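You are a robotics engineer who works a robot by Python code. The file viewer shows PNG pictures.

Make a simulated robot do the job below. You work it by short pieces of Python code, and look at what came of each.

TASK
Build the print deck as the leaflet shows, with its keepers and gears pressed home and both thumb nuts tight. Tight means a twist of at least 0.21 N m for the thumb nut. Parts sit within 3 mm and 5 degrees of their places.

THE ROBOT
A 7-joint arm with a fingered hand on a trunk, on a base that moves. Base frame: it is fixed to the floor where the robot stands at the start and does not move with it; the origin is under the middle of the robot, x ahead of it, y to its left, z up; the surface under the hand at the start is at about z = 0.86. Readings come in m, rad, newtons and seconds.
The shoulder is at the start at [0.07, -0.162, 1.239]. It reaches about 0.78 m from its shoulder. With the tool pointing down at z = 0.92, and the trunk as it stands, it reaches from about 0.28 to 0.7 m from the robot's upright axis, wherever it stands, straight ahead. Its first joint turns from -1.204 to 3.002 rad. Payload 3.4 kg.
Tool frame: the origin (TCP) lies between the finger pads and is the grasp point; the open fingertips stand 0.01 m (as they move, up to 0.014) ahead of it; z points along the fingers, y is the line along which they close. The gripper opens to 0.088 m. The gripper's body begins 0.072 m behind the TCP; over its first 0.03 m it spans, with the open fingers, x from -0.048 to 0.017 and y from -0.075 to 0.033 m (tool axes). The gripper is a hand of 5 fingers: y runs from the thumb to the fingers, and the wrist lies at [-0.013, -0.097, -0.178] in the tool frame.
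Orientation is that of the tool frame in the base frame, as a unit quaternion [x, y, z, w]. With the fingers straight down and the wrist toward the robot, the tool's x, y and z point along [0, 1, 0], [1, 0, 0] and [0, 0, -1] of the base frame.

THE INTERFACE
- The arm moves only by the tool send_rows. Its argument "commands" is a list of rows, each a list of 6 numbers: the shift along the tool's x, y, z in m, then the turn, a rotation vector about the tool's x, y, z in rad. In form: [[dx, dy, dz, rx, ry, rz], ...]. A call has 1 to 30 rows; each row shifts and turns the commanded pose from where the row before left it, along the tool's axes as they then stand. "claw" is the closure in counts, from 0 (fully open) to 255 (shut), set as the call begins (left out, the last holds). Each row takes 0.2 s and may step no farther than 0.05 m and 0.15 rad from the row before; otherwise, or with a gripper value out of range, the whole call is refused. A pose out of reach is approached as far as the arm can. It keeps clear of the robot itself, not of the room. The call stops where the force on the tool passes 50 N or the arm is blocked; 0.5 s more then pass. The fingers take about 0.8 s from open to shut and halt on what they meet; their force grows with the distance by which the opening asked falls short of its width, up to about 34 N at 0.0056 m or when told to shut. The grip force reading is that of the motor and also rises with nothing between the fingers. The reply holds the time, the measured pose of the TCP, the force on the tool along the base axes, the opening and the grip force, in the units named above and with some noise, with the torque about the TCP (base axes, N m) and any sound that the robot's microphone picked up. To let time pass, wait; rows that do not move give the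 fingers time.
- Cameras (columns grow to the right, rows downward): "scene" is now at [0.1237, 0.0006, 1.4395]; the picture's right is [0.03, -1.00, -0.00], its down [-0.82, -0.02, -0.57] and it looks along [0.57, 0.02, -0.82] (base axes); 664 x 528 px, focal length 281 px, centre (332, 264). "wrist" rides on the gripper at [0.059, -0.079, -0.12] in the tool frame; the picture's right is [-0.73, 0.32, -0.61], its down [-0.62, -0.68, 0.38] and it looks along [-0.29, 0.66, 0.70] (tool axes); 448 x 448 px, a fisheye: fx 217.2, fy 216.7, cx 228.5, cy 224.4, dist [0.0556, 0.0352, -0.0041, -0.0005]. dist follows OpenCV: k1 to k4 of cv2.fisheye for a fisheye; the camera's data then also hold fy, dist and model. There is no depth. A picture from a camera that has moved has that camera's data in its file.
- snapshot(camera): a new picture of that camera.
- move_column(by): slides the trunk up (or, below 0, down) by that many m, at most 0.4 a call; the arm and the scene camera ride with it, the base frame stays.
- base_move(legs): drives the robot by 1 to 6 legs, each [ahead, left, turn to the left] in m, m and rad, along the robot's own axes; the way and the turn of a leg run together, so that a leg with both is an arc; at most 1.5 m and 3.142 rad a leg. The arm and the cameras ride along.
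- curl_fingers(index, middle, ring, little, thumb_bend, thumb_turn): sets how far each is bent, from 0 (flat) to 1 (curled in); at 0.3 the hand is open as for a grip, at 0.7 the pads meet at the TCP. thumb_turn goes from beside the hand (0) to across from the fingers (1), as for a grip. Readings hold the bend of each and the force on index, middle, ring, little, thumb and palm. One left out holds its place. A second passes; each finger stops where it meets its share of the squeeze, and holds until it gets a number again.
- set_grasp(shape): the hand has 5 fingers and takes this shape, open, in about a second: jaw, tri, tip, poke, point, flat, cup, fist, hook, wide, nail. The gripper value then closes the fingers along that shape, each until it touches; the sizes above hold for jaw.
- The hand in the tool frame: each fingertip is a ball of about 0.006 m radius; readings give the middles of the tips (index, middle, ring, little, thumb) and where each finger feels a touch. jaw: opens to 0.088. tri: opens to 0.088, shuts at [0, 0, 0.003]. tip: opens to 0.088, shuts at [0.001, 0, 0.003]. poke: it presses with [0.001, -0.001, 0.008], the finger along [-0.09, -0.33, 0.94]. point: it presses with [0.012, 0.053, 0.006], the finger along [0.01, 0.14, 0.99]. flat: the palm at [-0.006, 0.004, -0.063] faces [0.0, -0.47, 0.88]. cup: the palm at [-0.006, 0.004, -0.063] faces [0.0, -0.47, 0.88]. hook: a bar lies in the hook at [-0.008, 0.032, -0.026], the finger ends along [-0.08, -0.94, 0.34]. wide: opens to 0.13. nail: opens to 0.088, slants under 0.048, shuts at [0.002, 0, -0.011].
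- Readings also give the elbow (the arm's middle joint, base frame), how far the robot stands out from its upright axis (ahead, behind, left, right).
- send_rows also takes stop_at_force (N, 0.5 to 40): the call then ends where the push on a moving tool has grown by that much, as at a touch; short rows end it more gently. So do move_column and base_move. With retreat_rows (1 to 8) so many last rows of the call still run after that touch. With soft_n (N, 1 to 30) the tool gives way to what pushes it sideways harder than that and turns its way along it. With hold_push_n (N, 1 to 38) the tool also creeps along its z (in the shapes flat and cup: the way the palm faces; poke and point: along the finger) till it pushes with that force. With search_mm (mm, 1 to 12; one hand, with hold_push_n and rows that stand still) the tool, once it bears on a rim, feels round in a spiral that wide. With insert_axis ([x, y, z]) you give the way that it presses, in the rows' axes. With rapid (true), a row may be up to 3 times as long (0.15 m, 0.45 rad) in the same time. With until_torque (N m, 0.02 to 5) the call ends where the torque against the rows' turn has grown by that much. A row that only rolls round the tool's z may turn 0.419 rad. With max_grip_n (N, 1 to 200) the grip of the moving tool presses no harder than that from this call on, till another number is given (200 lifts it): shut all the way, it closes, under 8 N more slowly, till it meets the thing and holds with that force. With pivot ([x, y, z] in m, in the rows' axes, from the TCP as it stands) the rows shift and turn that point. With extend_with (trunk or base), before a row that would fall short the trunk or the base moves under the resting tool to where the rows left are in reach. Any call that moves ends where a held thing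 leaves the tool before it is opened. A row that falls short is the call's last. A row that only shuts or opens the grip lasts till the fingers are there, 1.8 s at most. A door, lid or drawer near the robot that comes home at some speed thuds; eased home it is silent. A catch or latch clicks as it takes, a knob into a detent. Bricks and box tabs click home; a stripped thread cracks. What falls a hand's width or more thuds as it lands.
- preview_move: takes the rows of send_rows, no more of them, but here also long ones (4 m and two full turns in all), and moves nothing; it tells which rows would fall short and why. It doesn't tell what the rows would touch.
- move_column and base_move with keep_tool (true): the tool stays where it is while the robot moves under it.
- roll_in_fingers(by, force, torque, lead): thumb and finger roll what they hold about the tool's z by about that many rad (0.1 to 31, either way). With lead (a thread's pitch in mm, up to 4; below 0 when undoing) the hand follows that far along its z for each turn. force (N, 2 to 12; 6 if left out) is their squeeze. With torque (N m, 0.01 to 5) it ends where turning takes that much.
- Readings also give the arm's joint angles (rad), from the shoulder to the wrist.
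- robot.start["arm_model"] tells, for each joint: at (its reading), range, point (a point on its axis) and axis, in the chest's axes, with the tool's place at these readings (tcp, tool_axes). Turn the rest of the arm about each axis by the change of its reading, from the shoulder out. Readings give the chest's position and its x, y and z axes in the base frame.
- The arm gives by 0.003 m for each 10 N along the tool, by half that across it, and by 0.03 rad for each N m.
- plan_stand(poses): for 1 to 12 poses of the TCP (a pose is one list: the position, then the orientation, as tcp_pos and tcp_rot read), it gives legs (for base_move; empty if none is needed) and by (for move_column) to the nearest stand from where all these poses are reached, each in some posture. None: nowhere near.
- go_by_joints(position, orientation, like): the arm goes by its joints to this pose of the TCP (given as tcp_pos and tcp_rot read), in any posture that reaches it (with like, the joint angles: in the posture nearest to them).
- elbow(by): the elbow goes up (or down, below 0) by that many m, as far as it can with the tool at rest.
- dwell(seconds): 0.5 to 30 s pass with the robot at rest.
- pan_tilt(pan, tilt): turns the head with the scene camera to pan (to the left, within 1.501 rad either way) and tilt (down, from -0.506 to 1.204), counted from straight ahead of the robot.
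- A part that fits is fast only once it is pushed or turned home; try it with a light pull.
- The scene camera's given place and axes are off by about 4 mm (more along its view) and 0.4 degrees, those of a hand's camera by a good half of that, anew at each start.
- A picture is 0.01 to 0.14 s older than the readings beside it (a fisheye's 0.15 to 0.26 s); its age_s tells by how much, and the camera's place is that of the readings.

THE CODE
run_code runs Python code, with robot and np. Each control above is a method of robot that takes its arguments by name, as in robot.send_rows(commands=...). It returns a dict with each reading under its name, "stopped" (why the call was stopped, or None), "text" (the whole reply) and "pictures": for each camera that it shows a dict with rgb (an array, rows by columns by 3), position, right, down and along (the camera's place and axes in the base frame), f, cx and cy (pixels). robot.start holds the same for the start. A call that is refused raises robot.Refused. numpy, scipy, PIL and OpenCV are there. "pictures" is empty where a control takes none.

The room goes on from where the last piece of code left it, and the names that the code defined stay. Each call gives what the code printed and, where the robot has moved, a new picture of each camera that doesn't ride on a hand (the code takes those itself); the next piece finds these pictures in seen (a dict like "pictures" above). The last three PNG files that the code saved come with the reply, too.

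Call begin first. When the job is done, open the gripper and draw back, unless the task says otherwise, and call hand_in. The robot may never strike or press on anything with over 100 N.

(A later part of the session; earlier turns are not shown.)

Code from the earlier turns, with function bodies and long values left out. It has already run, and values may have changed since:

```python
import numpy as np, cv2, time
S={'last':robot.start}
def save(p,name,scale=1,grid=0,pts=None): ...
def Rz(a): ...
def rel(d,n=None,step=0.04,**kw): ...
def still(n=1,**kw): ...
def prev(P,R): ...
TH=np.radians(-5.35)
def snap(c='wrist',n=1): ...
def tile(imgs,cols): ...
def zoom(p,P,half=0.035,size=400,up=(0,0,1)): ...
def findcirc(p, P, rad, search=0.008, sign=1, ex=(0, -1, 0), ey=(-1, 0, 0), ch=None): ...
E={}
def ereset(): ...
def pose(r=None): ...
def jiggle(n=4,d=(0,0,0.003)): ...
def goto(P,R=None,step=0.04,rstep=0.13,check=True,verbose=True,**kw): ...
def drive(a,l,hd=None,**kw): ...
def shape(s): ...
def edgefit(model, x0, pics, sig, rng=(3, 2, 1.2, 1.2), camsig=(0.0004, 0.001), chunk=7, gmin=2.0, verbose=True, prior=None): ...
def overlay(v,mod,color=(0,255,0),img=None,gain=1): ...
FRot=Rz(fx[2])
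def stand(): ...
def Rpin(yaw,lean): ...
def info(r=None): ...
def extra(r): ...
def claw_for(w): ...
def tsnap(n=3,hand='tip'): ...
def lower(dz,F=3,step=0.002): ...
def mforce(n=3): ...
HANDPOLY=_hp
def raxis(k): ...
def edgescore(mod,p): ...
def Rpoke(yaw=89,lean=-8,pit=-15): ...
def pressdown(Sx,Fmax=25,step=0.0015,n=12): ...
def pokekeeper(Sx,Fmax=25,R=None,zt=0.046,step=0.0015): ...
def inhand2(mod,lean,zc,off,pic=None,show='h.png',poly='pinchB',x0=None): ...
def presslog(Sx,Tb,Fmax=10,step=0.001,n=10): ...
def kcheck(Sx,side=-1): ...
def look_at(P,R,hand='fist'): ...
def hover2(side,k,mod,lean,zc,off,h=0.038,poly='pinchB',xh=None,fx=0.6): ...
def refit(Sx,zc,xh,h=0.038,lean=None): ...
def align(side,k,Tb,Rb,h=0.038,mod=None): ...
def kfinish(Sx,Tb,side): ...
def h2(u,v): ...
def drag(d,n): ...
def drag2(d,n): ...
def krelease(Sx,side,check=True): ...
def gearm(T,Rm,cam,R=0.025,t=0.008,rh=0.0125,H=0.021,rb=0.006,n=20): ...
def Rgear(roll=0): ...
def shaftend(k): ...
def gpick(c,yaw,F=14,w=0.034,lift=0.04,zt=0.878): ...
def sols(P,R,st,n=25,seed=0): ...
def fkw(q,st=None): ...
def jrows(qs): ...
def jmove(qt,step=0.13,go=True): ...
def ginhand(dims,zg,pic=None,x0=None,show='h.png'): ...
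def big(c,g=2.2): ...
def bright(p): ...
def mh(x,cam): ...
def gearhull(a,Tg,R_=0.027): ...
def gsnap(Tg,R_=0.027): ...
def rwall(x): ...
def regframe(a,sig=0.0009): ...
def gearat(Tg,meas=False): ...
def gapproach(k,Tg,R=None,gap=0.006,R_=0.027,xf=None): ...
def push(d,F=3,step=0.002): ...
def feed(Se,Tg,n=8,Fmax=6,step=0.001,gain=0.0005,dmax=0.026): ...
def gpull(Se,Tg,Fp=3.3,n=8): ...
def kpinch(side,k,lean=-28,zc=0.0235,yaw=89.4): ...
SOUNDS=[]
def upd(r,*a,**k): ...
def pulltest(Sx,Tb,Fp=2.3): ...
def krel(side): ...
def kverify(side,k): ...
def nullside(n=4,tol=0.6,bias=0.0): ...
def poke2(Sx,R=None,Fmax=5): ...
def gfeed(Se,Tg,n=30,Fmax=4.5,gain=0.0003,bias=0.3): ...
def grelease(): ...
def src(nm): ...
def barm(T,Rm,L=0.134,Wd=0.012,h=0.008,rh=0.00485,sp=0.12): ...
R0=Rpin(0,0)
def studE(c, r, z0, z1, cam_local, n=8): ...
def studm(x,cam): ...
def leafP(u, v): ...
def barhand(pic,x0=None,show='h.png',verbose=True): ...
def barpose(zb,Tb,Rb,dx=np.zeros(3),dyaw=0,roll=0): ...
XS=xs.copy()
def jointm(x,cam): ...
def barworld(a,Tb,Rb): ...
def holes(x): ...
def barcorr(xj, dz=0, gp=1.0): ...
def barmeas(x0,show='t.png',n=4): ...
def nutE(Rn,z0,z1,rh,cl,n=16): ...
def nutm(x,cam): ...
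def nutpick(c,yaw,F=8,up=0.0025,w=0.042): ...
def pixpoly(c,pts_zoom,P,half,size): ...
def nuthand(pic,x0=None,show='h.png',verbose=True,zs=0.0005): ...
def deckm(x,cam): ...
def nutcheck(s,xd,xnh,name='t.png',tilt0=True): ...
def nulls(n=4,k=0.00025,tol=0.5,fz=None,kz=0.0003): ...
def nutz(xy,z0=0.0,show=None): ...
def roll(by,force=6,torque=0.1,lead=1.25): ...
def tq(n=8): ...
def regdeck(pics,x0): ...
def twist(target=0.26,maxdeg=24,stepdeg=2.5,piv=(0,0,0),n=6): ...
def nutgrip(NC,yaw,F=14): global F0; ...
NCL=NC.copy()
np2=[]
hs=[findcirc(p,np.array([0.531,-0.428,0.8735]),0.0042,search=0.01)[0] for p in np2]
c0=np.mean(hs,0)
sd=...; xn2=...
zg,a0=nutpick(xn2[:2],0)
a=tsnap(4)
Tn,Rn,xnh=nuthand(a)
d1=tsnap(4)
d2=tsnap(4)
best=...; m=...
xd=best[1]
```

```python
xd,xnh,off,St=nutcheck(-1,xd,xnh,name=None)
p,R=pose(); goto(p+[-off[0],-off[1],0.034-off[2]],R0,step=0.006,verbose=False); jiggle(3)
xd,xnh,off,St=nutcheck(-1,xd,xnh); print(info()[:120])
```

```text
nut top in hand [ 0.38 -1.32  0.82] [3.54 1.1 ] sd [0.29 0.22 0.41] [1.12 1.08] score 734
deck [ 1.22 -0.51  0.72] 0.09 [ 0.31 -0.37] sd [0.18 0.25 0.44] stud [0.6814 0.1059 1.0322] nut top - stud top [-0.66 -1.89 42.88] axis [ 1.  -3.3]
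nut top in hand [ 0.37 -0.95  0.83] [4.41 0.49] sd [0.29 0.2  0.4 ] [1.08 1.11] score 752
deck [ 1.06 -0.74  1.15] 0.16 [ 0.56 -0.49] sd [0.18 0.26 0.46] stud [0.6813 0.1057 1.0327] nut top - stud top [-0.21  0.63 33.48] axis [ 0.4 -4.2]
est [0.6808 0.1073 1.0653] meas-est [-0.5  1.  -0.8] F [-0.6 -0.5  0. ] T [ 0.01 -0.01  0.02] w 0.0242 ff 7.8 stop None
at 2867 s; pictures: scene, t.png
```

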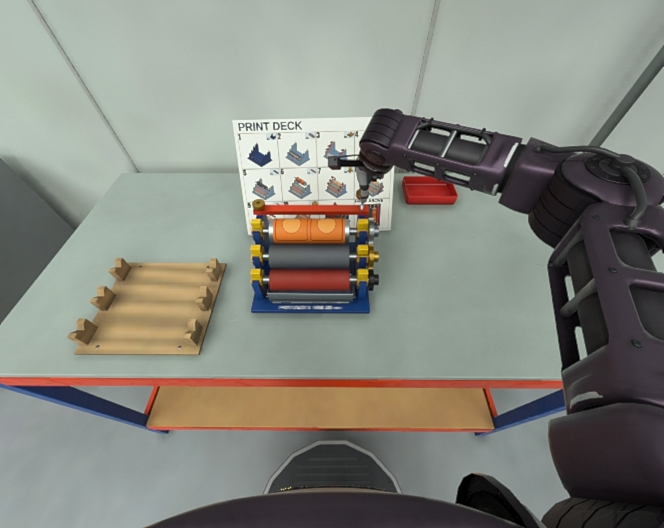

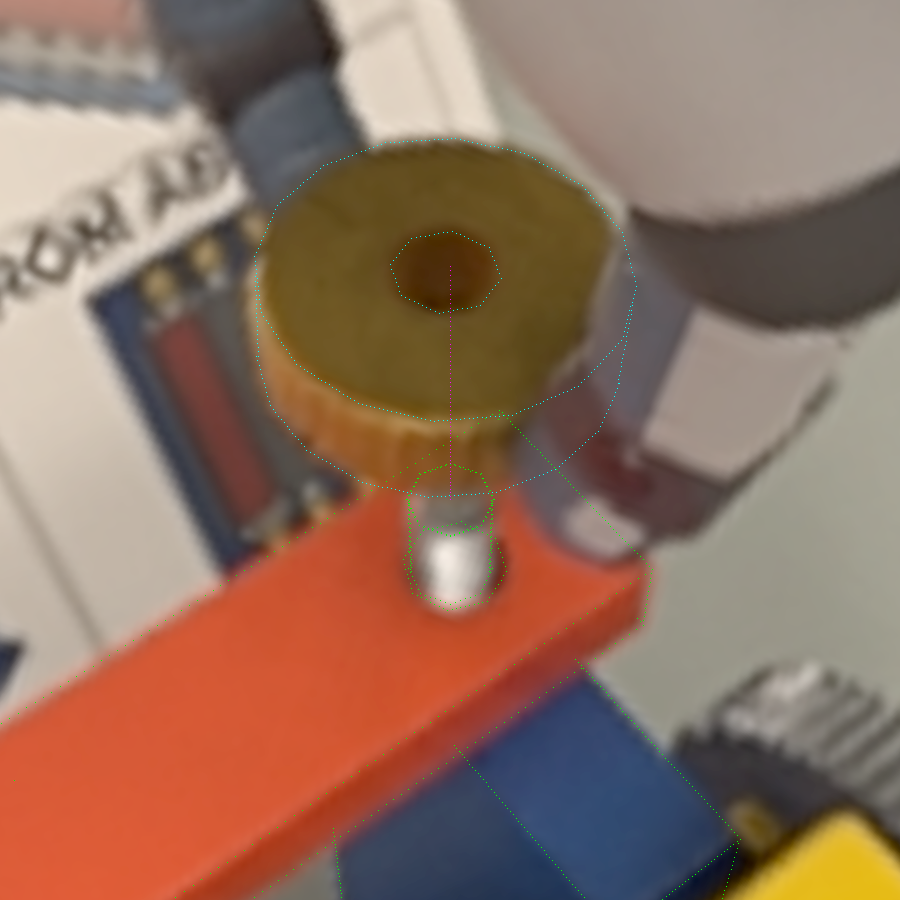

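```python
p,R=pose(); goto(p+[0.0002,-0.0009,-0.012],R0,step=0.006,verbose=False); jiggle(2)
xd,xnh,off,St=nutcheck(-1,xd,xnh,name=None)
F0=mforce(8); E['F0']=F0; print(F0)
z0=pose()[0][2]
r=lower(0.014,1.5,step=0.001); z1=pose()[0][2]; print(info(r)[:130],extra(r)[:200],z1,z1-z0); print((mforce(6)-F0).round(2))
xd,xnh,off,St=nutcheck(-1,xd,xnh); print(info())
```

```text
nut top in hand [ 0.39 -0.89  0.89] [4.45 0.54] sd [0.29 0.21 0.4 ] [1.07 1.11] score 740
deck [ 1.59 -1.32  0.62] 0.2 [ 0.25 -0.49] sd [0.19 0.3  0.47] stud [0.682  0.1052 1.0321] nut top - stud top [-0.69  0.59 22.19] axis [ 0.4 -4.7]
[-0.2016  0.2222 -0.54  ]
est [0.6809 0.1067 1.0403] meas-est [-0.7  0.6  0. ] F [-0.2 -1.  -0.6] T [0.04 0.01 0.03] w 0.0236 ff 7.8 stop stopped in row 14: stopped in row 14: the force on the tool changed by as much as was asked; the commanded pose now lies on the row's line, as far along as the tool got 1.0403 -0.013123137174037458
[-0.31 -1.73 -0.88]
nut top in hand [ 0.23 -1.7   0.86] [4.22 0.23] sd [0.3  0.23 0.41] [1.21 1.22] score 661
deck [ 1.5  -1.28  0.95] 0.11 [ 0.57 -0.49] sd [0.17 0.32 0.43] stud [0.6817 0.1051 1.0324] nut top - stud top [-0.58 -0.13  8.7 ] axis [ 0.1 -4.5]
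est [0.6809 0.1067 1.0403] meas-est [-0.7  0.9  0.5] F [-0.9 -1.6 -2.2] T [ 0.04  0.02 -0.01] w 0.024 ff 8.2 stop None
   tips [[-0.0003, 0.0178, 0.0034], [-0.0069, -0.0022, -0.0489], [-0.0012, -0.0187, 0.0022]]
   ff [6.8, 0.1, 0.1, 0.0, 7.6, 0.0] touch [[-0.0001, 0.0148, 0.0038], None, None, None, [-0.0007, -0.0152, 0.0022]]
at 2876 s; pictures: scene, t.png
```

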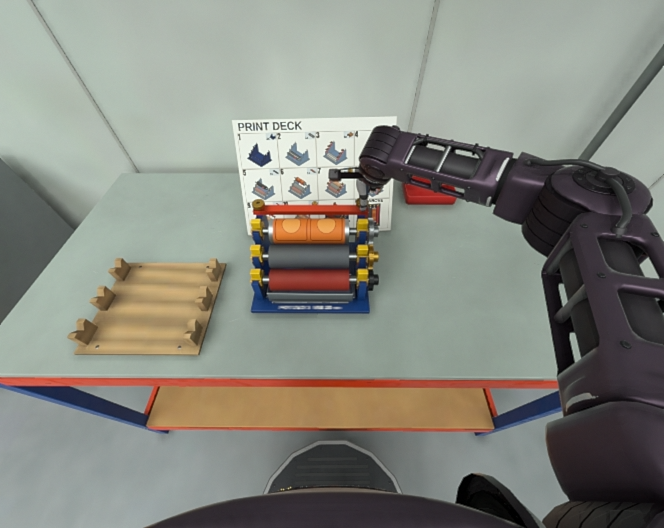

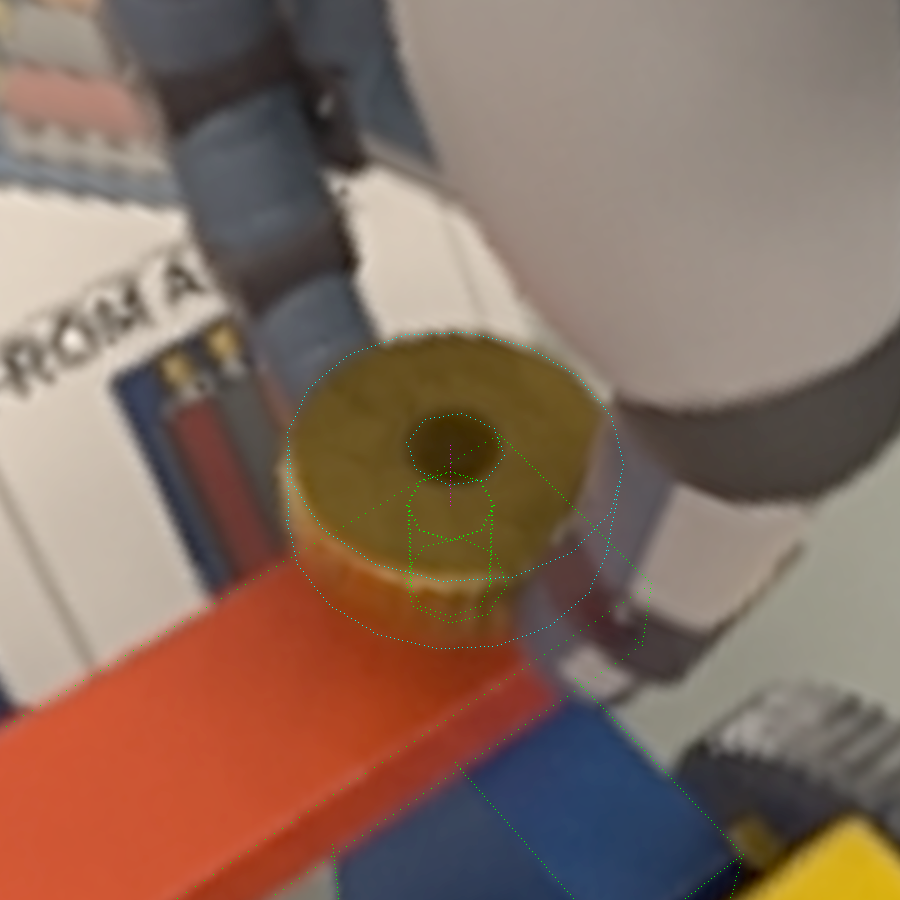

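```python
nulls()
for i in range(8):
    rel([0,0,-0.0005],meas=False); f=mforce(5)-F0; print(pose()[0].round(4),f.round(2))
    if f[2]>1.2: break
rel([0,0,0.0003],meas=False); nulls(2)
r=roll(3.14,lead=1.6)
Tn,Rn,xnh=nuthand(tsnap(4),xnh,show=None); nxy=xnh[:2].copy(); zr=nutz(nxy,0,'t.png')
```

```text
f [-0.5  -2.48 -1.88] p [0.6808 0.1069 1.0404]
  f [ 1.67 -2.12 -0.82] p [0.6805 0.1064 1.0404]
  f [ 0.67 -0.87 -0.27] p [0.6809 0.1059 1.0404]
  f [ 0.22 -0.76 -0.63] p [0.6811 0.1057 1.0404]
[0.6812 0.1056 1.0399] [-0.23 -0.4  -0.16]
[0.6812 0.1056 1.0394] [ 0.16 -0.31  1.2 ]
  f [-0.03 -0.1   0.42] p [0.6812 0.1056 1.0397]
{'stopped': None, 'clock': 2896.5, 'tcp_pos': [0.6885, 0.0426, 1.0391], 'contact_force': [-1.0, -1.3, -0.2], 'torque': [0.01, -0.02, 0.0], 'gripper_width': 0.0311, 'finger_force': 0.0, 'finger forces': [0.1, 0.1, 0.0, 0.1, 0.0, 0.0], 'fingers rolled': 3.089, 'strokes': 5}
[]
moved [ 0.2  0.5 -0.7] t 12.0
nut top in hand [ 0.03 -0.22  0.62] [4.01 1.55] sd [0.28 0.21 0.4 ] [1.05 1.04] score 702
nut top rel TCP mm 0.71 world z 1.0397 score 700
at 2898 s; pictures: scene, t.png
```

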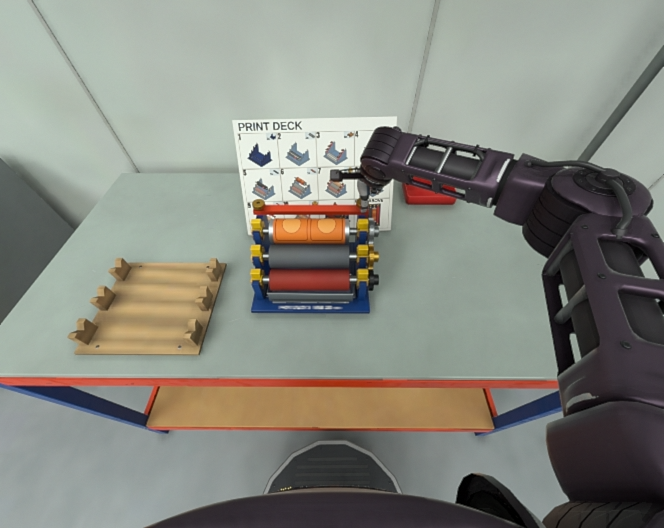

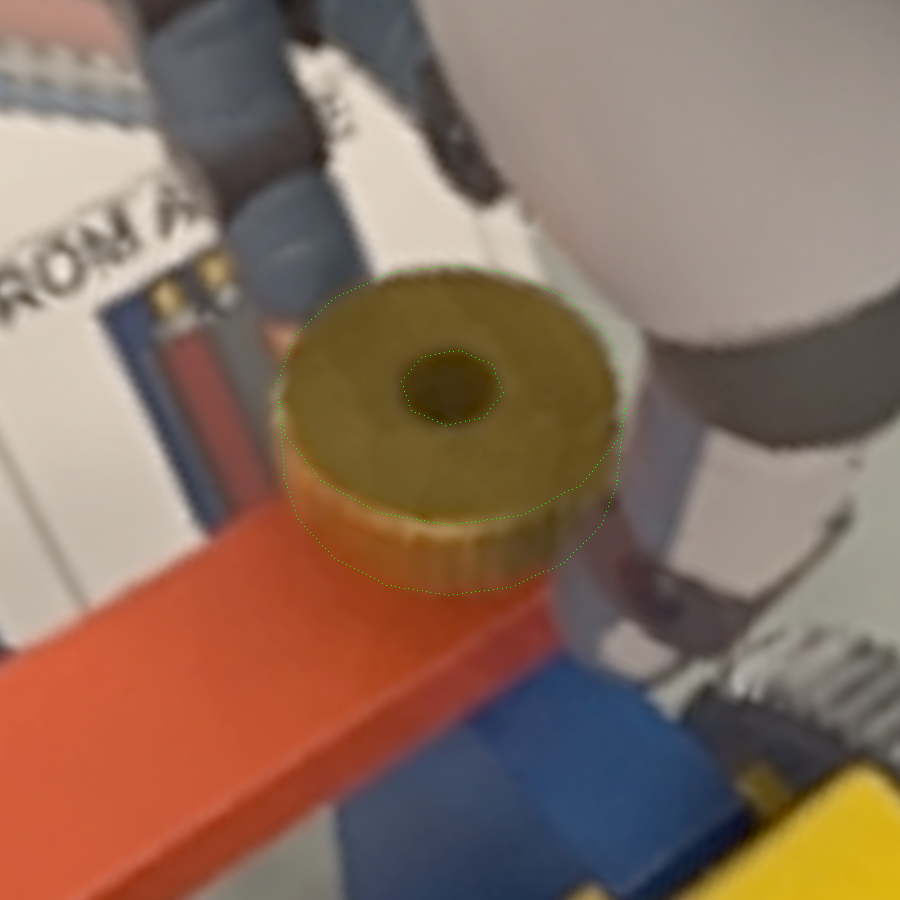

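```python
rel([0,0,0.0004],meas=False)
r=roll(12.56,lead=1.6); zr=nutz(nxy,0)
if not r['stopped']:
    rel([0,0,float(np.clip(zr+0.0002,-0.001,0.001))],meas=False)
    r=roll(14,lead=1.6); zr=nutz(nxy,0,'t.png')
print(info(),SOUNDS[-1:])
```

```text
{'stopped': None, 'clock': 2937.9, 'tcp_pos': [0.6872, 0.0415, 1.0365], 'contact_force': [0.2, 0.1, -0.5], 'mean force': [0.76, -0.24, 0.02], 'torque': [0.01, -0.03, 0.01], 'gripper_width': 0.029, 'finger_force': 0.0, 'finger forces': [0.1, 0.0, 0.0, 0.0, 0.1, 0.0], 'fingers rolled': 12.566, 'strokes': 19}
[]
moved [-0.2 -0.7 -3.2] t 41.2
nut top rel TCP mm -1.24 world z 1.035 score 673
{'stopped': 'the twist at the wrist rose to the torque asked for', 'clock': 2972.6, 'tcp_pos': [0.6883, 0.0408, 1.0343], 'contact_force': [0.1, -0.2, 0.3], 'mean force': [0.14, -0.03, -0.14], 'torque': [0.02, 0.02, 0.02], 'gripper_width': 0.0349, 'finger_force': 0.1, 'finger forces': [0.0, 0.0, 0.1, 0.0, 0.0, 0.0], 'fingers rolled': 5.253, 'strokes': 9}
['stopped: the twist at the wrist rose to the torque asked for']
moved [-0.2 -0.4 -0.9] t 34.5
nut top rel TCP mm 0.91 world z 1.0352 score 720
est [0.681  0.105  1.0343] meas-est [-0.7  0.7  0.1] F [ 0.1 -0.7 -1.4] T [ 0.01 -0.02 -0.03] w 0.0349 ff 0.1 stop None
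   tips [[-0.0002, 0.0245, 0.0038], [-0.0066, -0.0031, -0.0391], [0.0006, -0.0243, 0.0019]]
   ff [0.0, 0.1, 0.0, 0.0, 0.0, 0.0] touch None [(2336.3, 'snap')]
at 2974 s; pictures: scene, t.png
```

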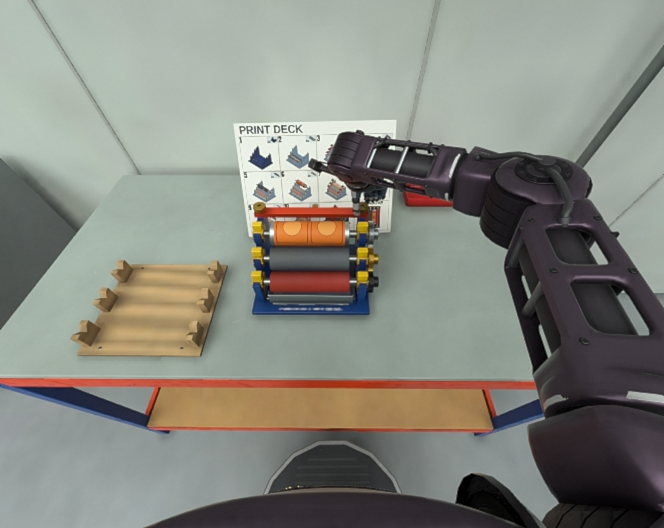

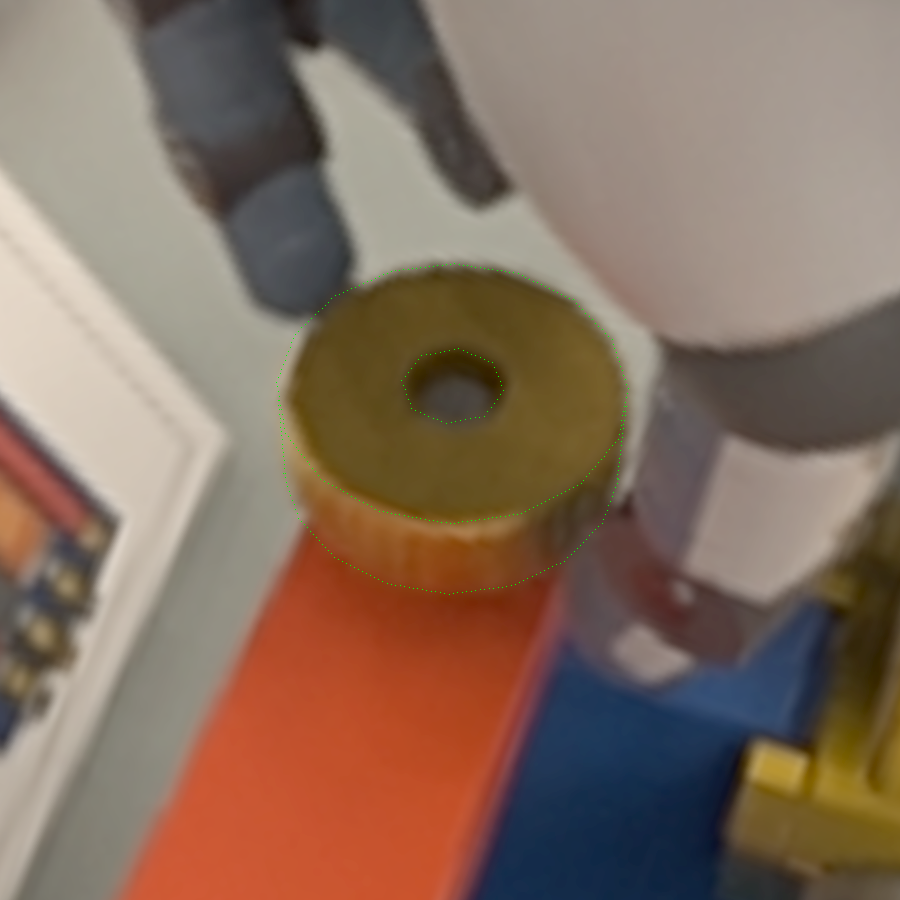

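```python
E['F0']=np.zeros(3)
r=rel([0,0,0.045],n=9,stop_at_force=3); print(info(r)[:120])
shape('tri'); still(6,claw=claw_for(0.040),max_grip_n=14)
NC=np.array([0.6813,0.1054,1.0345]); NCR=NC.copy()
goto(NC+[0,0,0.04],Rpin(3,0),verbose=False)
nutgrip(NC,3,15)
lg,ok=twist(0.262,32,stepdeg=2.5)
r=still(5,claw=claw_for(0.040)); print(ok,tq(10)[0].round(3))
r=rel([0,0,0.03],n=8,stop_at_force=3); print(info(r)[:130],SOUNDS[-1:])
```

```text
est [0.6813 0.1053 1.0795] meas-est [0.9 1.  0.7] F [0.8 0.9 0. ] T [ 0.    0.   -0.03] w 0.0349 ff 0.0 stop None
   tip
hole [0.6832 0.1046 1.0345] 0.0043
est [0.6823 0.1048 1.0334] meas-est [-0.1 -1.4 -0.8] F [-0.8 -0.8 -0.7] T [-0.01 -0.06  0.03] w 0.0196 ff 15.3 stop None
   tips [[0.0072, 0.0158, 0.0034], [-0.0085, 0.0145, 0.0024], [-0.0004, -0.0191, 0.0023]]
   ff [8.5, 5.7, 0.0, 0.1, 14.3, 0.0] touch [[0.0076, 0.0129, 0.0039], [-0.0051, 0.0116, 0.004], None, None, [0.0003, -0.0162, 0.002]] mean force: [-0.67, -1.09, 0.09]
  f [-0.47 -1.12  0.32] p [0.6823 0.1048 1.0334]
  f [ 0.   -1.22 -0.05] p [0.6822 0.1045 1.0334]
  f [-0.39 -1.32  0.04] p [0.6822 0.1042 1.0334]
[ 0.002 -0.026  0.019]
2.5 Tz 0.065 F [-0.5  0.6 -0.4] tips x [7.8, -7.2, 0.1] w 0.0186 ff [9.1, 5.3, 15.4]
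5.0 Tz 0.13 F [-1.2  0.4 -0.2] tips x [7.8, -7.2, 0.1] w 0.0185 ff [9.1, 5.2, 15.8]
7.5 Tz 0.213 F [-0.6  0.  -0.1] tips x [6.7, -7.6, 0.1] w 0.019 ff [10.2, 5.1, 16.5]
8.7 Tz 0.213 F [-0.5  0.2 -0.1] tips x [6.7, -7.6, 0.1] w 0.019 ff [10.1, 5.1, 16.3]
9.9 Tz 0.213 F [-0.8  0.  -0.2] tips x [6.7, -7.6, 0.1] w 0.019 ff [10.1, 5.1, 16.4]
11.1 Tz 0.233 F [-0.7 -0.   0.1] tips x [6.7, -7.6, 1.0] w 0.0194 ff [12.0, 5.7, 17.6]
12.3 Tz 0.225 F [-1.3 -0.5 -0.2] tips x [6.7, -7.6, 1.0] w 0.0194 ff [11.4, 5.6, 17.4]
13.5 Tz 0.218 F [-0.7 -1.7  0. ] tips x [6.7, -6.7, -0.8] w 0.0191 ff [11.2, 6.6, 17.5]
14.7 Tz 0.233 F [-1.2 -0.3 -0.2] tips x [6.7, -7.9, -0.8] w 0.0193 ff [11.4, 4.7, 17.6]
15.9 Tz 0.242 F [-1.1  0.3  0. ] tips x [6.7, -7.9, 0.1] w 0.0193 ff [11.7, 4.8, 17.5]
17.1 Tz 0.242 F [-3.   0.6 -0.4] tips x [6.7, -7.9, -0.3] w 0.0191 ff [10.9, 4.2, 18.2]
18.3 Tz 0.243 F [-3.5  0.6 -0.2] tips x [7.6, -7.9, -0.3] w 0.0191 ff [10.8, 4.4, 18.1]
19.5 Tz 0.172 F [-2.2  1.   0. ] tips x [7.7, -7.9, 1.8] w 0.0182 ff [8.9, 4.8, 14.9]
slip: stop
None [-0.005 -0.008  0.012]
est [0.682  0.1039 1.0634] meas-est [-0.9 -0.3 -0.3] F [ 0.5  0.  -0.1] T [0.01 0.01 0.  ] w 0.0402 ff 0.1 stop None
   tips [[0.0 [(2336.3, 'snap')]
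at 3035 s; pictures: scene
```

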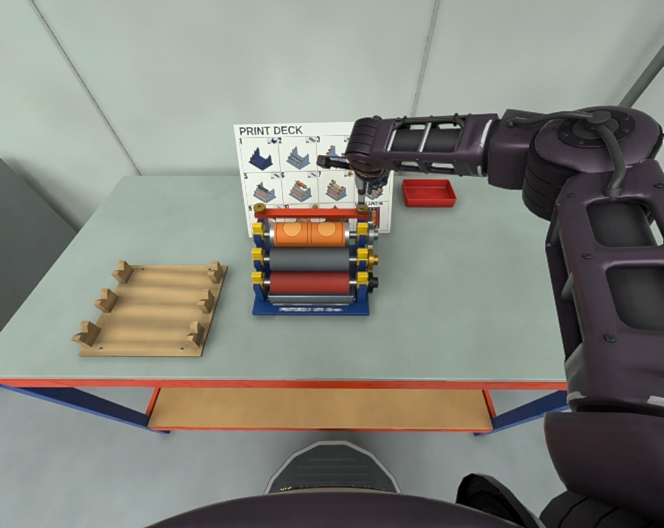

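```python
NC=np.array([0.6822,0.1043,1.0345])
for k in range(3):
    nutgrip(NC,3,17)
    lg,ok=twist(0.275,26,stepdeg=2.3)
    r=still(5,claw=claw_for(0.040)); print('pass',k,ok,tq(10)[0].round(3))
    r=rel([0,0,0.03],n=8,stop_at_force=3); print(info(r)[:130],SOUNDS[-1:])
    if ok: break
```

```text
hole [0.6821 0.1052 1.0345] 0.0044
est [0.6823 0.1048 1.0335] meas-est [0.1 1.  0.1] F [1.  0.5 0.3] T [-0.02 -0.01  0.01] w 0.0213 ff 12.3 stop None
   tips [[0.0068, 0.0161, 0.0045], [-0.0067, 0.0157, 0.0034], [0.0001, -0.02, 0.0024]]
   ff [7.0, 5.1, 0.1, 0.0, 10.9, 0.0] touch [[0.0061, 0.0127, 0.0044], [-0.0056, 0.011, 0.0022], None, None, [-0.0002, -0.0162, 0.0021]] mean force: [0.38, 0.01, 0.42]
  f [0.63 0.06 0.02] p [0.6823 0.1048 1.0335]
  f [ 0.68 -0.1   0.01] p [0.6825 0.1048 1.0335]
  f [ 0.6  -0.34  1.39] p [0.6827 0.1048 1.0335]
[-0.011 -0.009 -0.005]
2.3 Tz 0.047 F [-0.4  0.6 -0.4] tips x [7.2, -6.9, -0.3] w 0.0199 ff [9.6, 4.9, 13.4]
4.6 Tz 0.083 F [-0.2  0.1  1.1] tips x [7.5, -7.5, -0.6] w 0.0183 ff [10.8, 6.0, 15.7]
6.9 Tz 0.152 F [-0.   0.2  0.1] tips x [7.5, -6.5, -0.5] w 0.0173 ff [12.2, 6.0, 17.0]
9.2 Tz 0.207 F [ 0.3 -1.6  0.5] tips x [5.4, -6.5, 0.0] w 0.0186 ff [11.4, 5.8, 18.4]
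11.5 Tz 0.237 F [-0.8 -2.9 -0.3] tips x [7.1, -6.2, -0.6] w 0.0182 ff [10.7, 5.1, 18.5]
12.7 Tz 0.207 F [-1. -3.  0.] tips x [6.7, -10.2, 0.5] w 0.0179 ff [11.4, 4.1, 18.5]
15.0 Tz 0.258 F [-2.5 -3.2  0.9] tips x [6.5, -10.2, 0.5] w 0.0178 ff [11.0, 4.4, 19.4]
slip: stop
pass 0 None [ 0.017  0.009 -0.011]
est [0.6828 0.1046 1.0635] meas-est [ 0.8 -0.  -0.2] F [-0.6  0.4 -0.4] T [-0.01 -0.   -0.02] w 0.0395 ff 0.1 stop None
   tips [[ [(2336.3, 'snap')]
hole [0.6818 0.105  1.0345] 0.0043
est [0.6822 0.1047 1.0335] meas-est [-0.1 -0.2  0. ] F [-0.6 -0.1 -0.7] T [ 0.06  0.03 -0.02] w 0.0185 ff 17.0 stop None
   tips [[0.0088, 0.0154, 0.0042], [-0.0078, 0.0137, 0.003], [0.0002, -0.0192, 0.0022]]
   ff [9.2, 7.8, 0.0, 0.1, 17.3, 0.1] touch [[0.0069, 0.0122, 0.0045], [-0.0059, 0.0114, 0.0037], None, None, [0.0002, -0.0158, 0.0023]] mean force: [0.7, -0.09, 0.25]
  f [-0.6  -0.06 -0.23] p [0.6822 0.1047 1.0335]
  f [-0.81 -0.23 -0.22] p [0.682  0.1047 1.0335]
  f [-0.86 -0.14 -0.21] p [0.6818 0.1046 1.0335]
[ 0.    -0.004 -0.02 ]
2.3 Tz 0.003 F [2.6 0.  0.3] tips x [7.6, -6.0, 0.2] w 0.0177 ff [11.6, 9.2, 16.5]
4.6 Tz 0.123 F [ 0.6 -0.1 -0.1] tips x [7.6, -6.4, 0.2] w 0.0175 ff [11.5, 7.6, 17.7]
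6.9 Tz 0.122 F [ 0.2 -2.7 -0.1] tips x [7.6, -7.2, 0.2] w 0.0173 ff [12.2, 9.9, 18.2]
9.2 Tz 0.197 F [ 1.5 -3.  -0.5] tips x [9.6, -7.2, 0.4] w 0.0173 ff [13.5, 9.5, 18.2]
11.5 Tz 0.255 F [-0.4 -3.2 -0.5] tips x [9.6, -7.2, 0.4] w 0.0173 ff [13.4, 8.7, 19.7]
12.7 Tz 0.272 F [-0.6 -2.3  0. ] tips x [9.6, -8.1, 0.4] w 0.0176 ff [13.3, 6.9, 19.4]
   held [-0.006 -0.011  0.28 ]
pass 1 0.28 [-0.01  -0.011  0.   ]
est [0.6817 0.1046 1.0634] meas-est [ 0.7 -1.2 -0.9] F [-0.6  0.3 -0.2] T [0.01 0.02 0.01] w 0.0413 ff 0.1 stop None
   tips [[0.0 [(2336.3, 'snap')]
at 3124 s; pictures: scene
```

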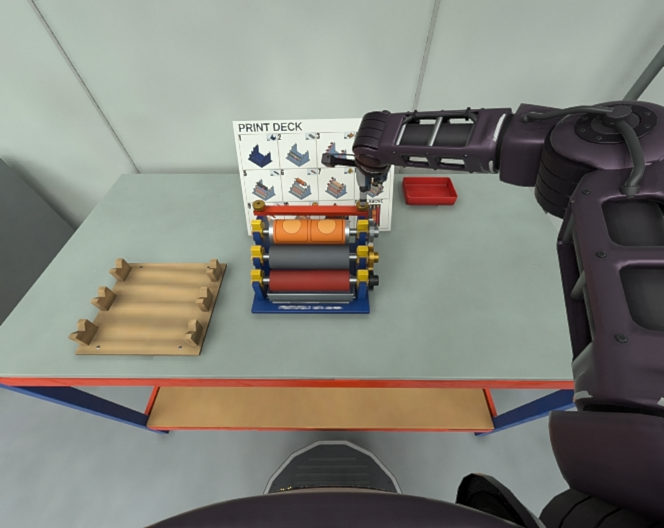

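```python
E['F0']=np.zeros(3)
goto([0.68,0.105,1.11],R0,verbose=False); shape('fist')
fp=[]
for P in ([0.66,0.17,1.10],[0.62,0.27,1.09],[0.56,0.16,1.07],[0.60,0.02,1.08],[0.60,-0.08,1.02],[0.56,-0.10,0.96]):
    if P[2]<1.05: goto([P[0],P[1],pose()[0][2]],R0,verbose=False)
    fp.append(look_at(P,R0))
save(tile([zoom(fp[0],[0.6,0.227,0.98],0.17,800,up=(1,0,0))['rgb'],zoom(fp[2],[0.6,0.227,0.97],0.17,800)['rgb']],2),'t.png')
save(tile([zoom(fp[1],[0.61,0.347,0.98],0.095,700,up=(1,0,0))['rgb'],zoom(fp[3],[0.61,0.10,0.98],0.095,700,up=(1,0,0))['rgb'],zoom(fp[4],[0.61,0.10,0.97],0.1,700)['rgb'],zoom(fp[5],[0.61,0.10,0.97],0.1,700)['rgb']],2),'u.png')
print(info()[:120],SOUNDS[-4:])
```

```text
est [ 0.5603 -0.1     0.9599] meas-est [ 1.4  0.4 -0.1] F [-0.3  0.3  0. ] T [-0.    0.02 -0.03] w 0.0002 ff 0.1 stop No [(2144.3, 'snap'), (2202.0, 'snap'), (2269.9, 'snap'), (2336.3, 'snap')]
at 3143 s; pictures: scene, t.png, u.png
```

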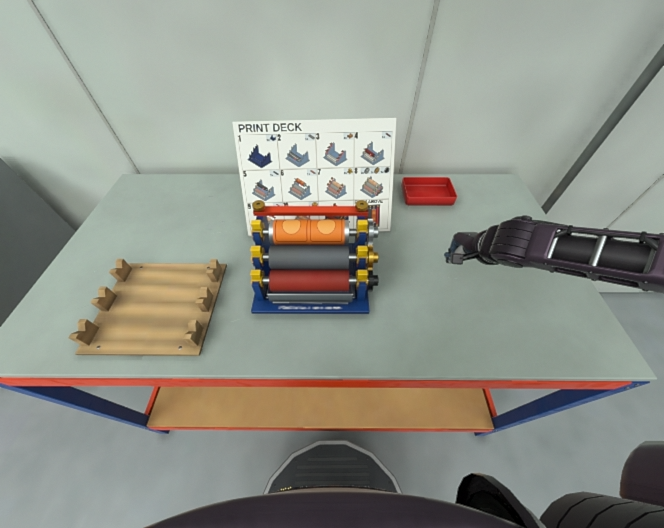

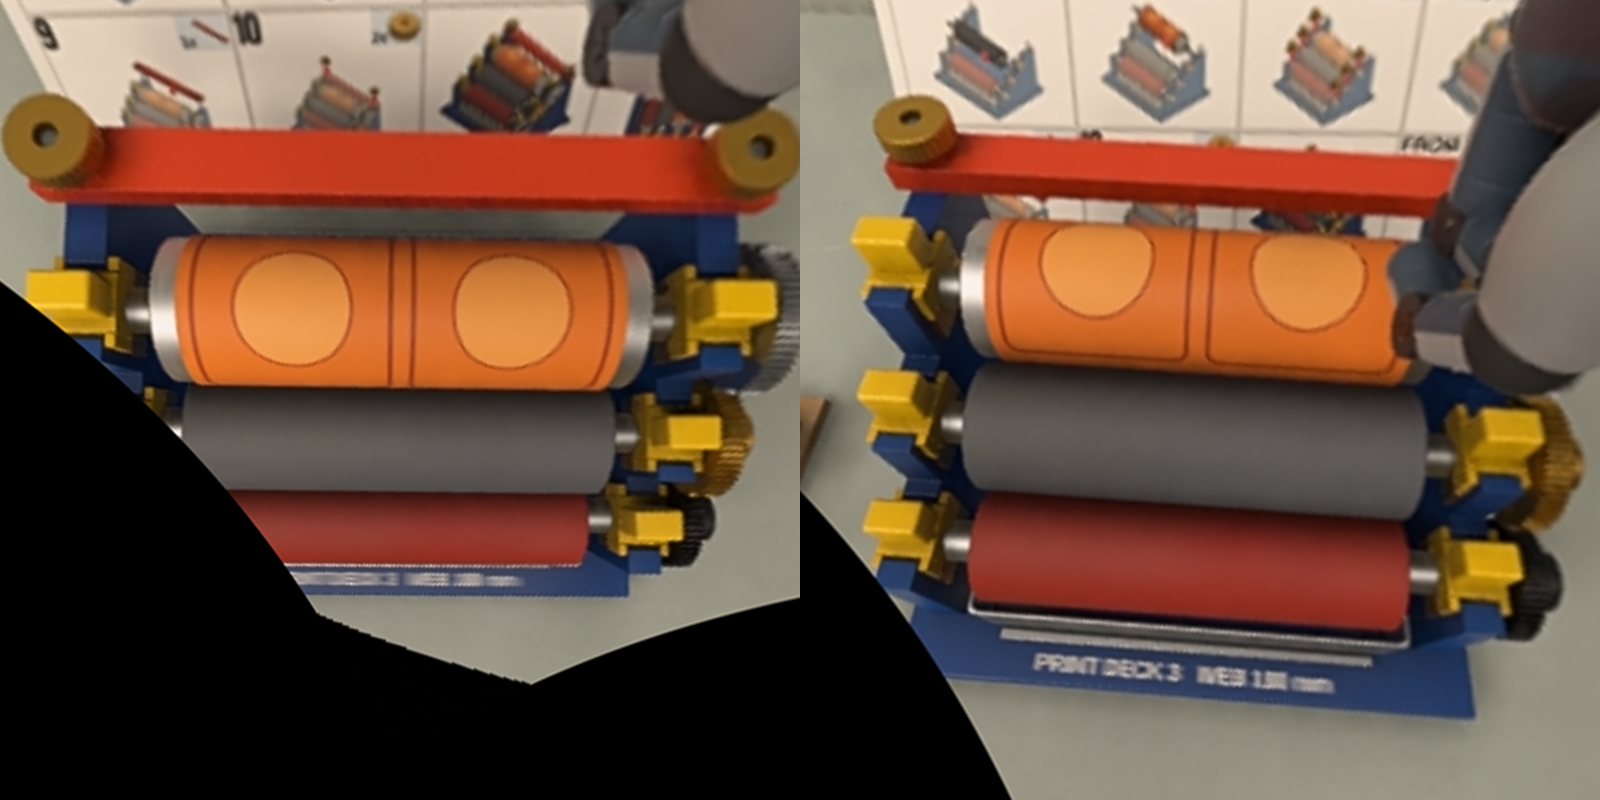

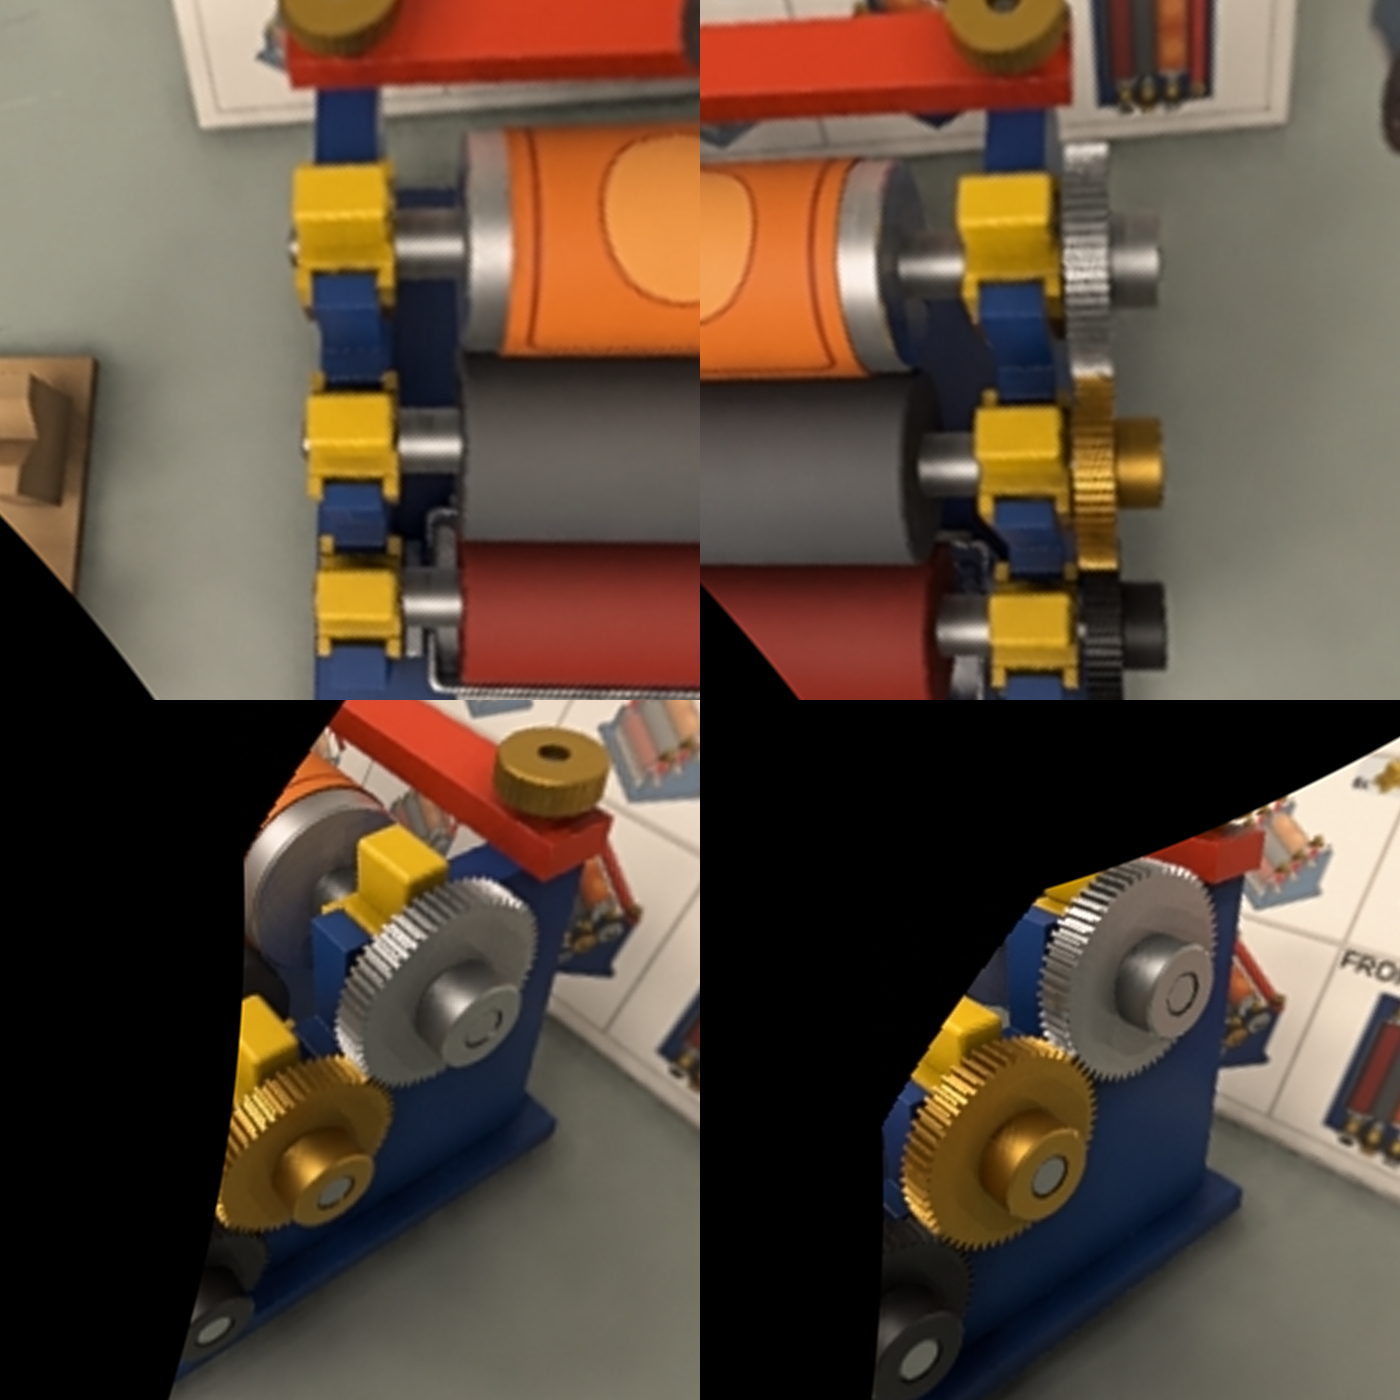

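```python
Rv=Rpin(50,0)
print(prev([0.66,-0.06,0.935],Rv)[:200])
goto([0.60,-0.10,0.95],Rv,verbose=False); sv=look_at([0.66,-0.06,0.93],Rv); print(sv['position'],info()[:100])
save(tile([zoom(sv,NCR-[0,0,0.01],0.035,700)['rgb'],zoom(sv,NCL-[0,0,0.01],0.05,700)['rgb']],2),'t.png')
```

```text
every row is in reach
fingertips at the last pose, as now bent (base frame): [[0.646, -0.121, 0.983], [0.654, -0.131, 0.982], [0.661, -0.143, 0.986], [0.669, -0.149, 0.99], [0.652, -0.099, 0.95]]
[ 0.5649 -0.0806  1.0496] est [ 0.6603 -0.06    0.9298] meas-est [-0.5 -1.   0.2] F [-0.9 -0.2  0.2] T [ 0.01 -0.01  0.03] w 0
at 3148 s; pictures: scene, t.png
```

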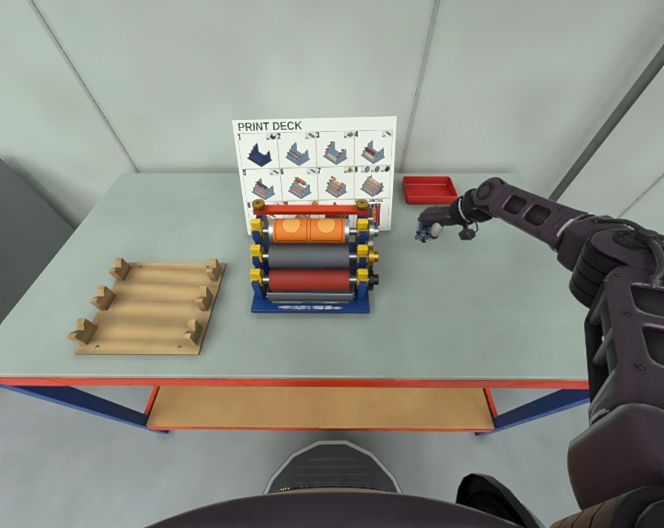

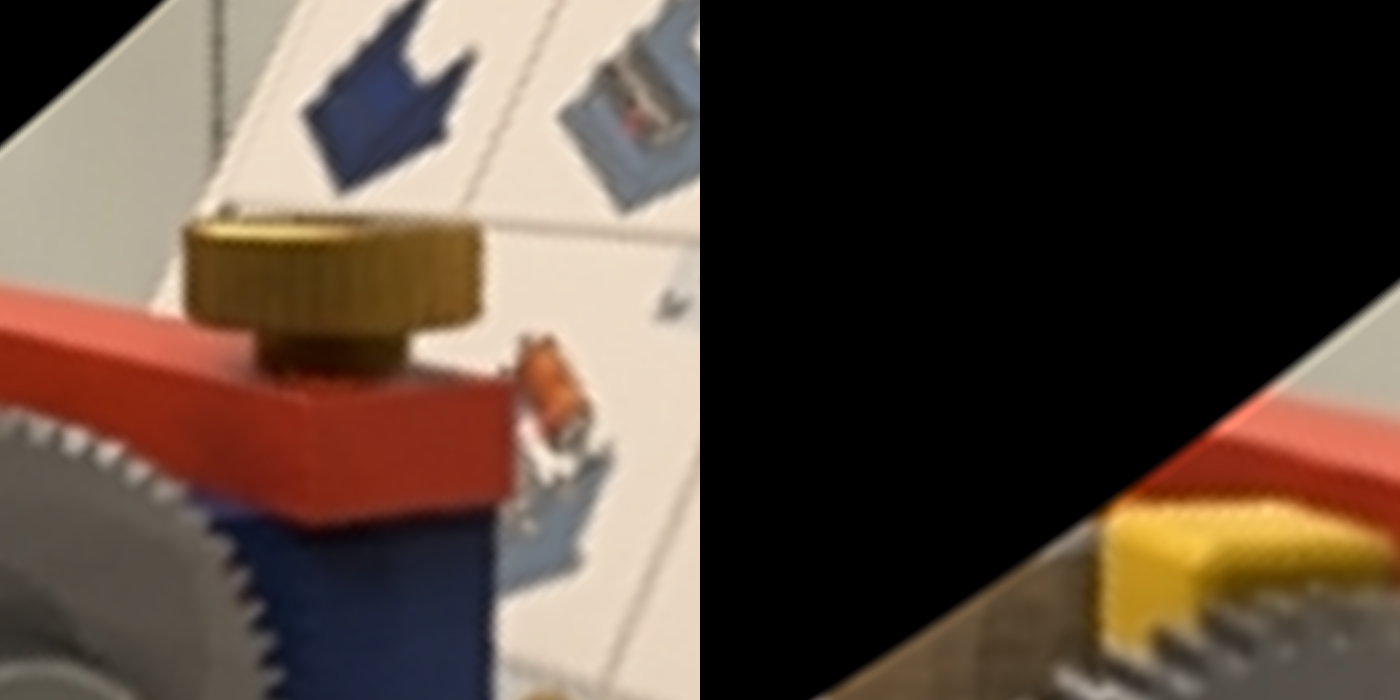

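```python
goto([0.58,-0.14,1.02],R0,verbose=False)
shape('jaw'); still(5,claw=0,max_grip_n=200)
goto([0.47,-0.18,1.05],R0,verbose=False)
r=robot.dwell(seconds=3); upd(r); print(info(),SOUNDS[-2:])
sc=snap('scene'); save(zoom(sc,[0.6,0.227,0.96],0.26,1000),'t.png')
```

```text
est [ 0.4701 -0.1801  1.05  ] meas-est [ 0.4 -0.8 -0.2] F [ 0.4  0.3 -0.1] T [ 0.03  0.02 -0.04] w 0.0865 ff 0.2 stop None
   tips [[0.0041, 0.0458, 0.0033], [-0.009, 0.05, 0.0033], [0.0006, -0.0501, 0.0008]]
   ff [0.1, 0.0, 0.0, 0.0, 0.0, 0.1] touch None [(2269.9, 'snap'), (2336.3, 'snap')]
at 3157 s; pictures: scene, t.png
```

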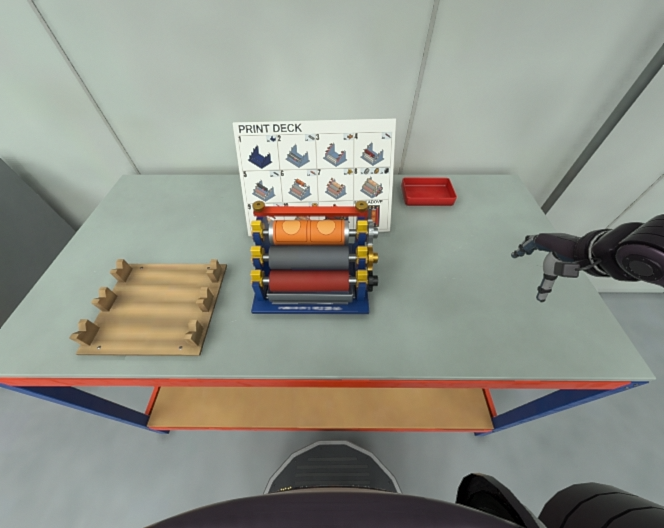

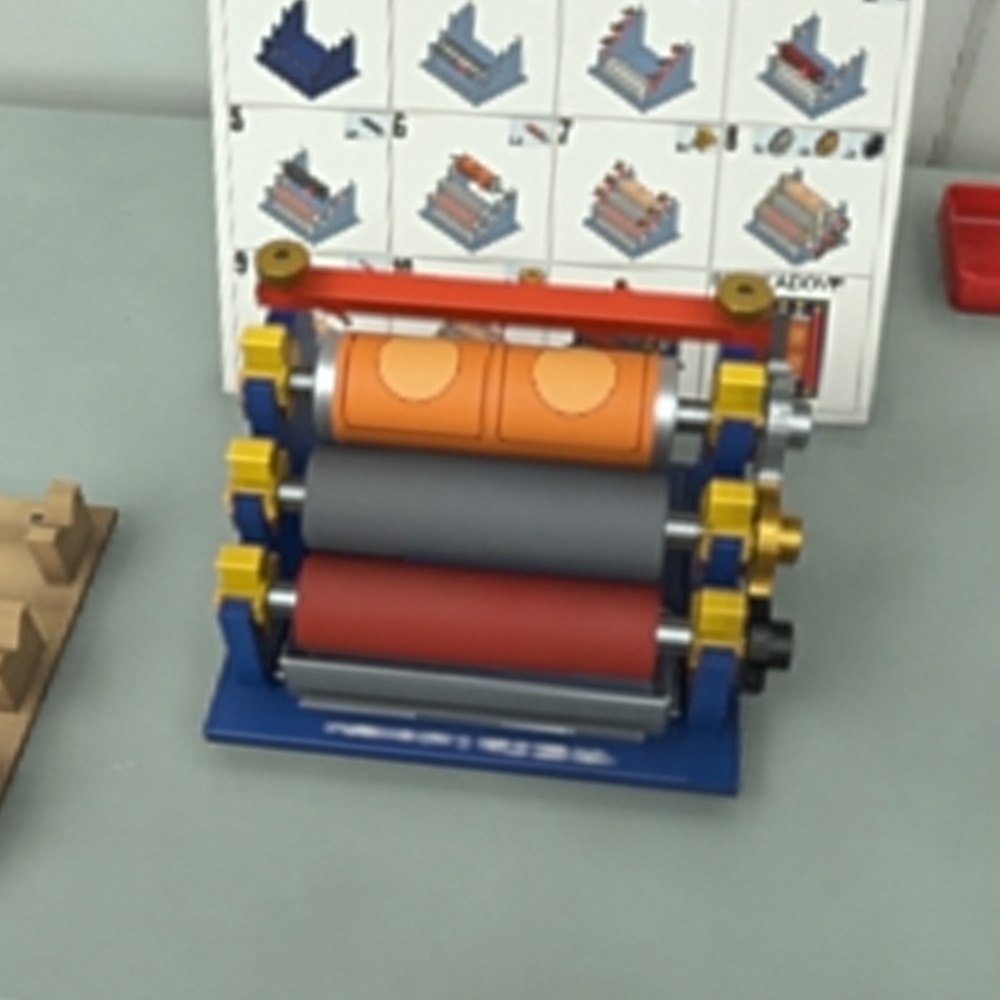

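Request:
hand_in()

```text
Handed in.
```

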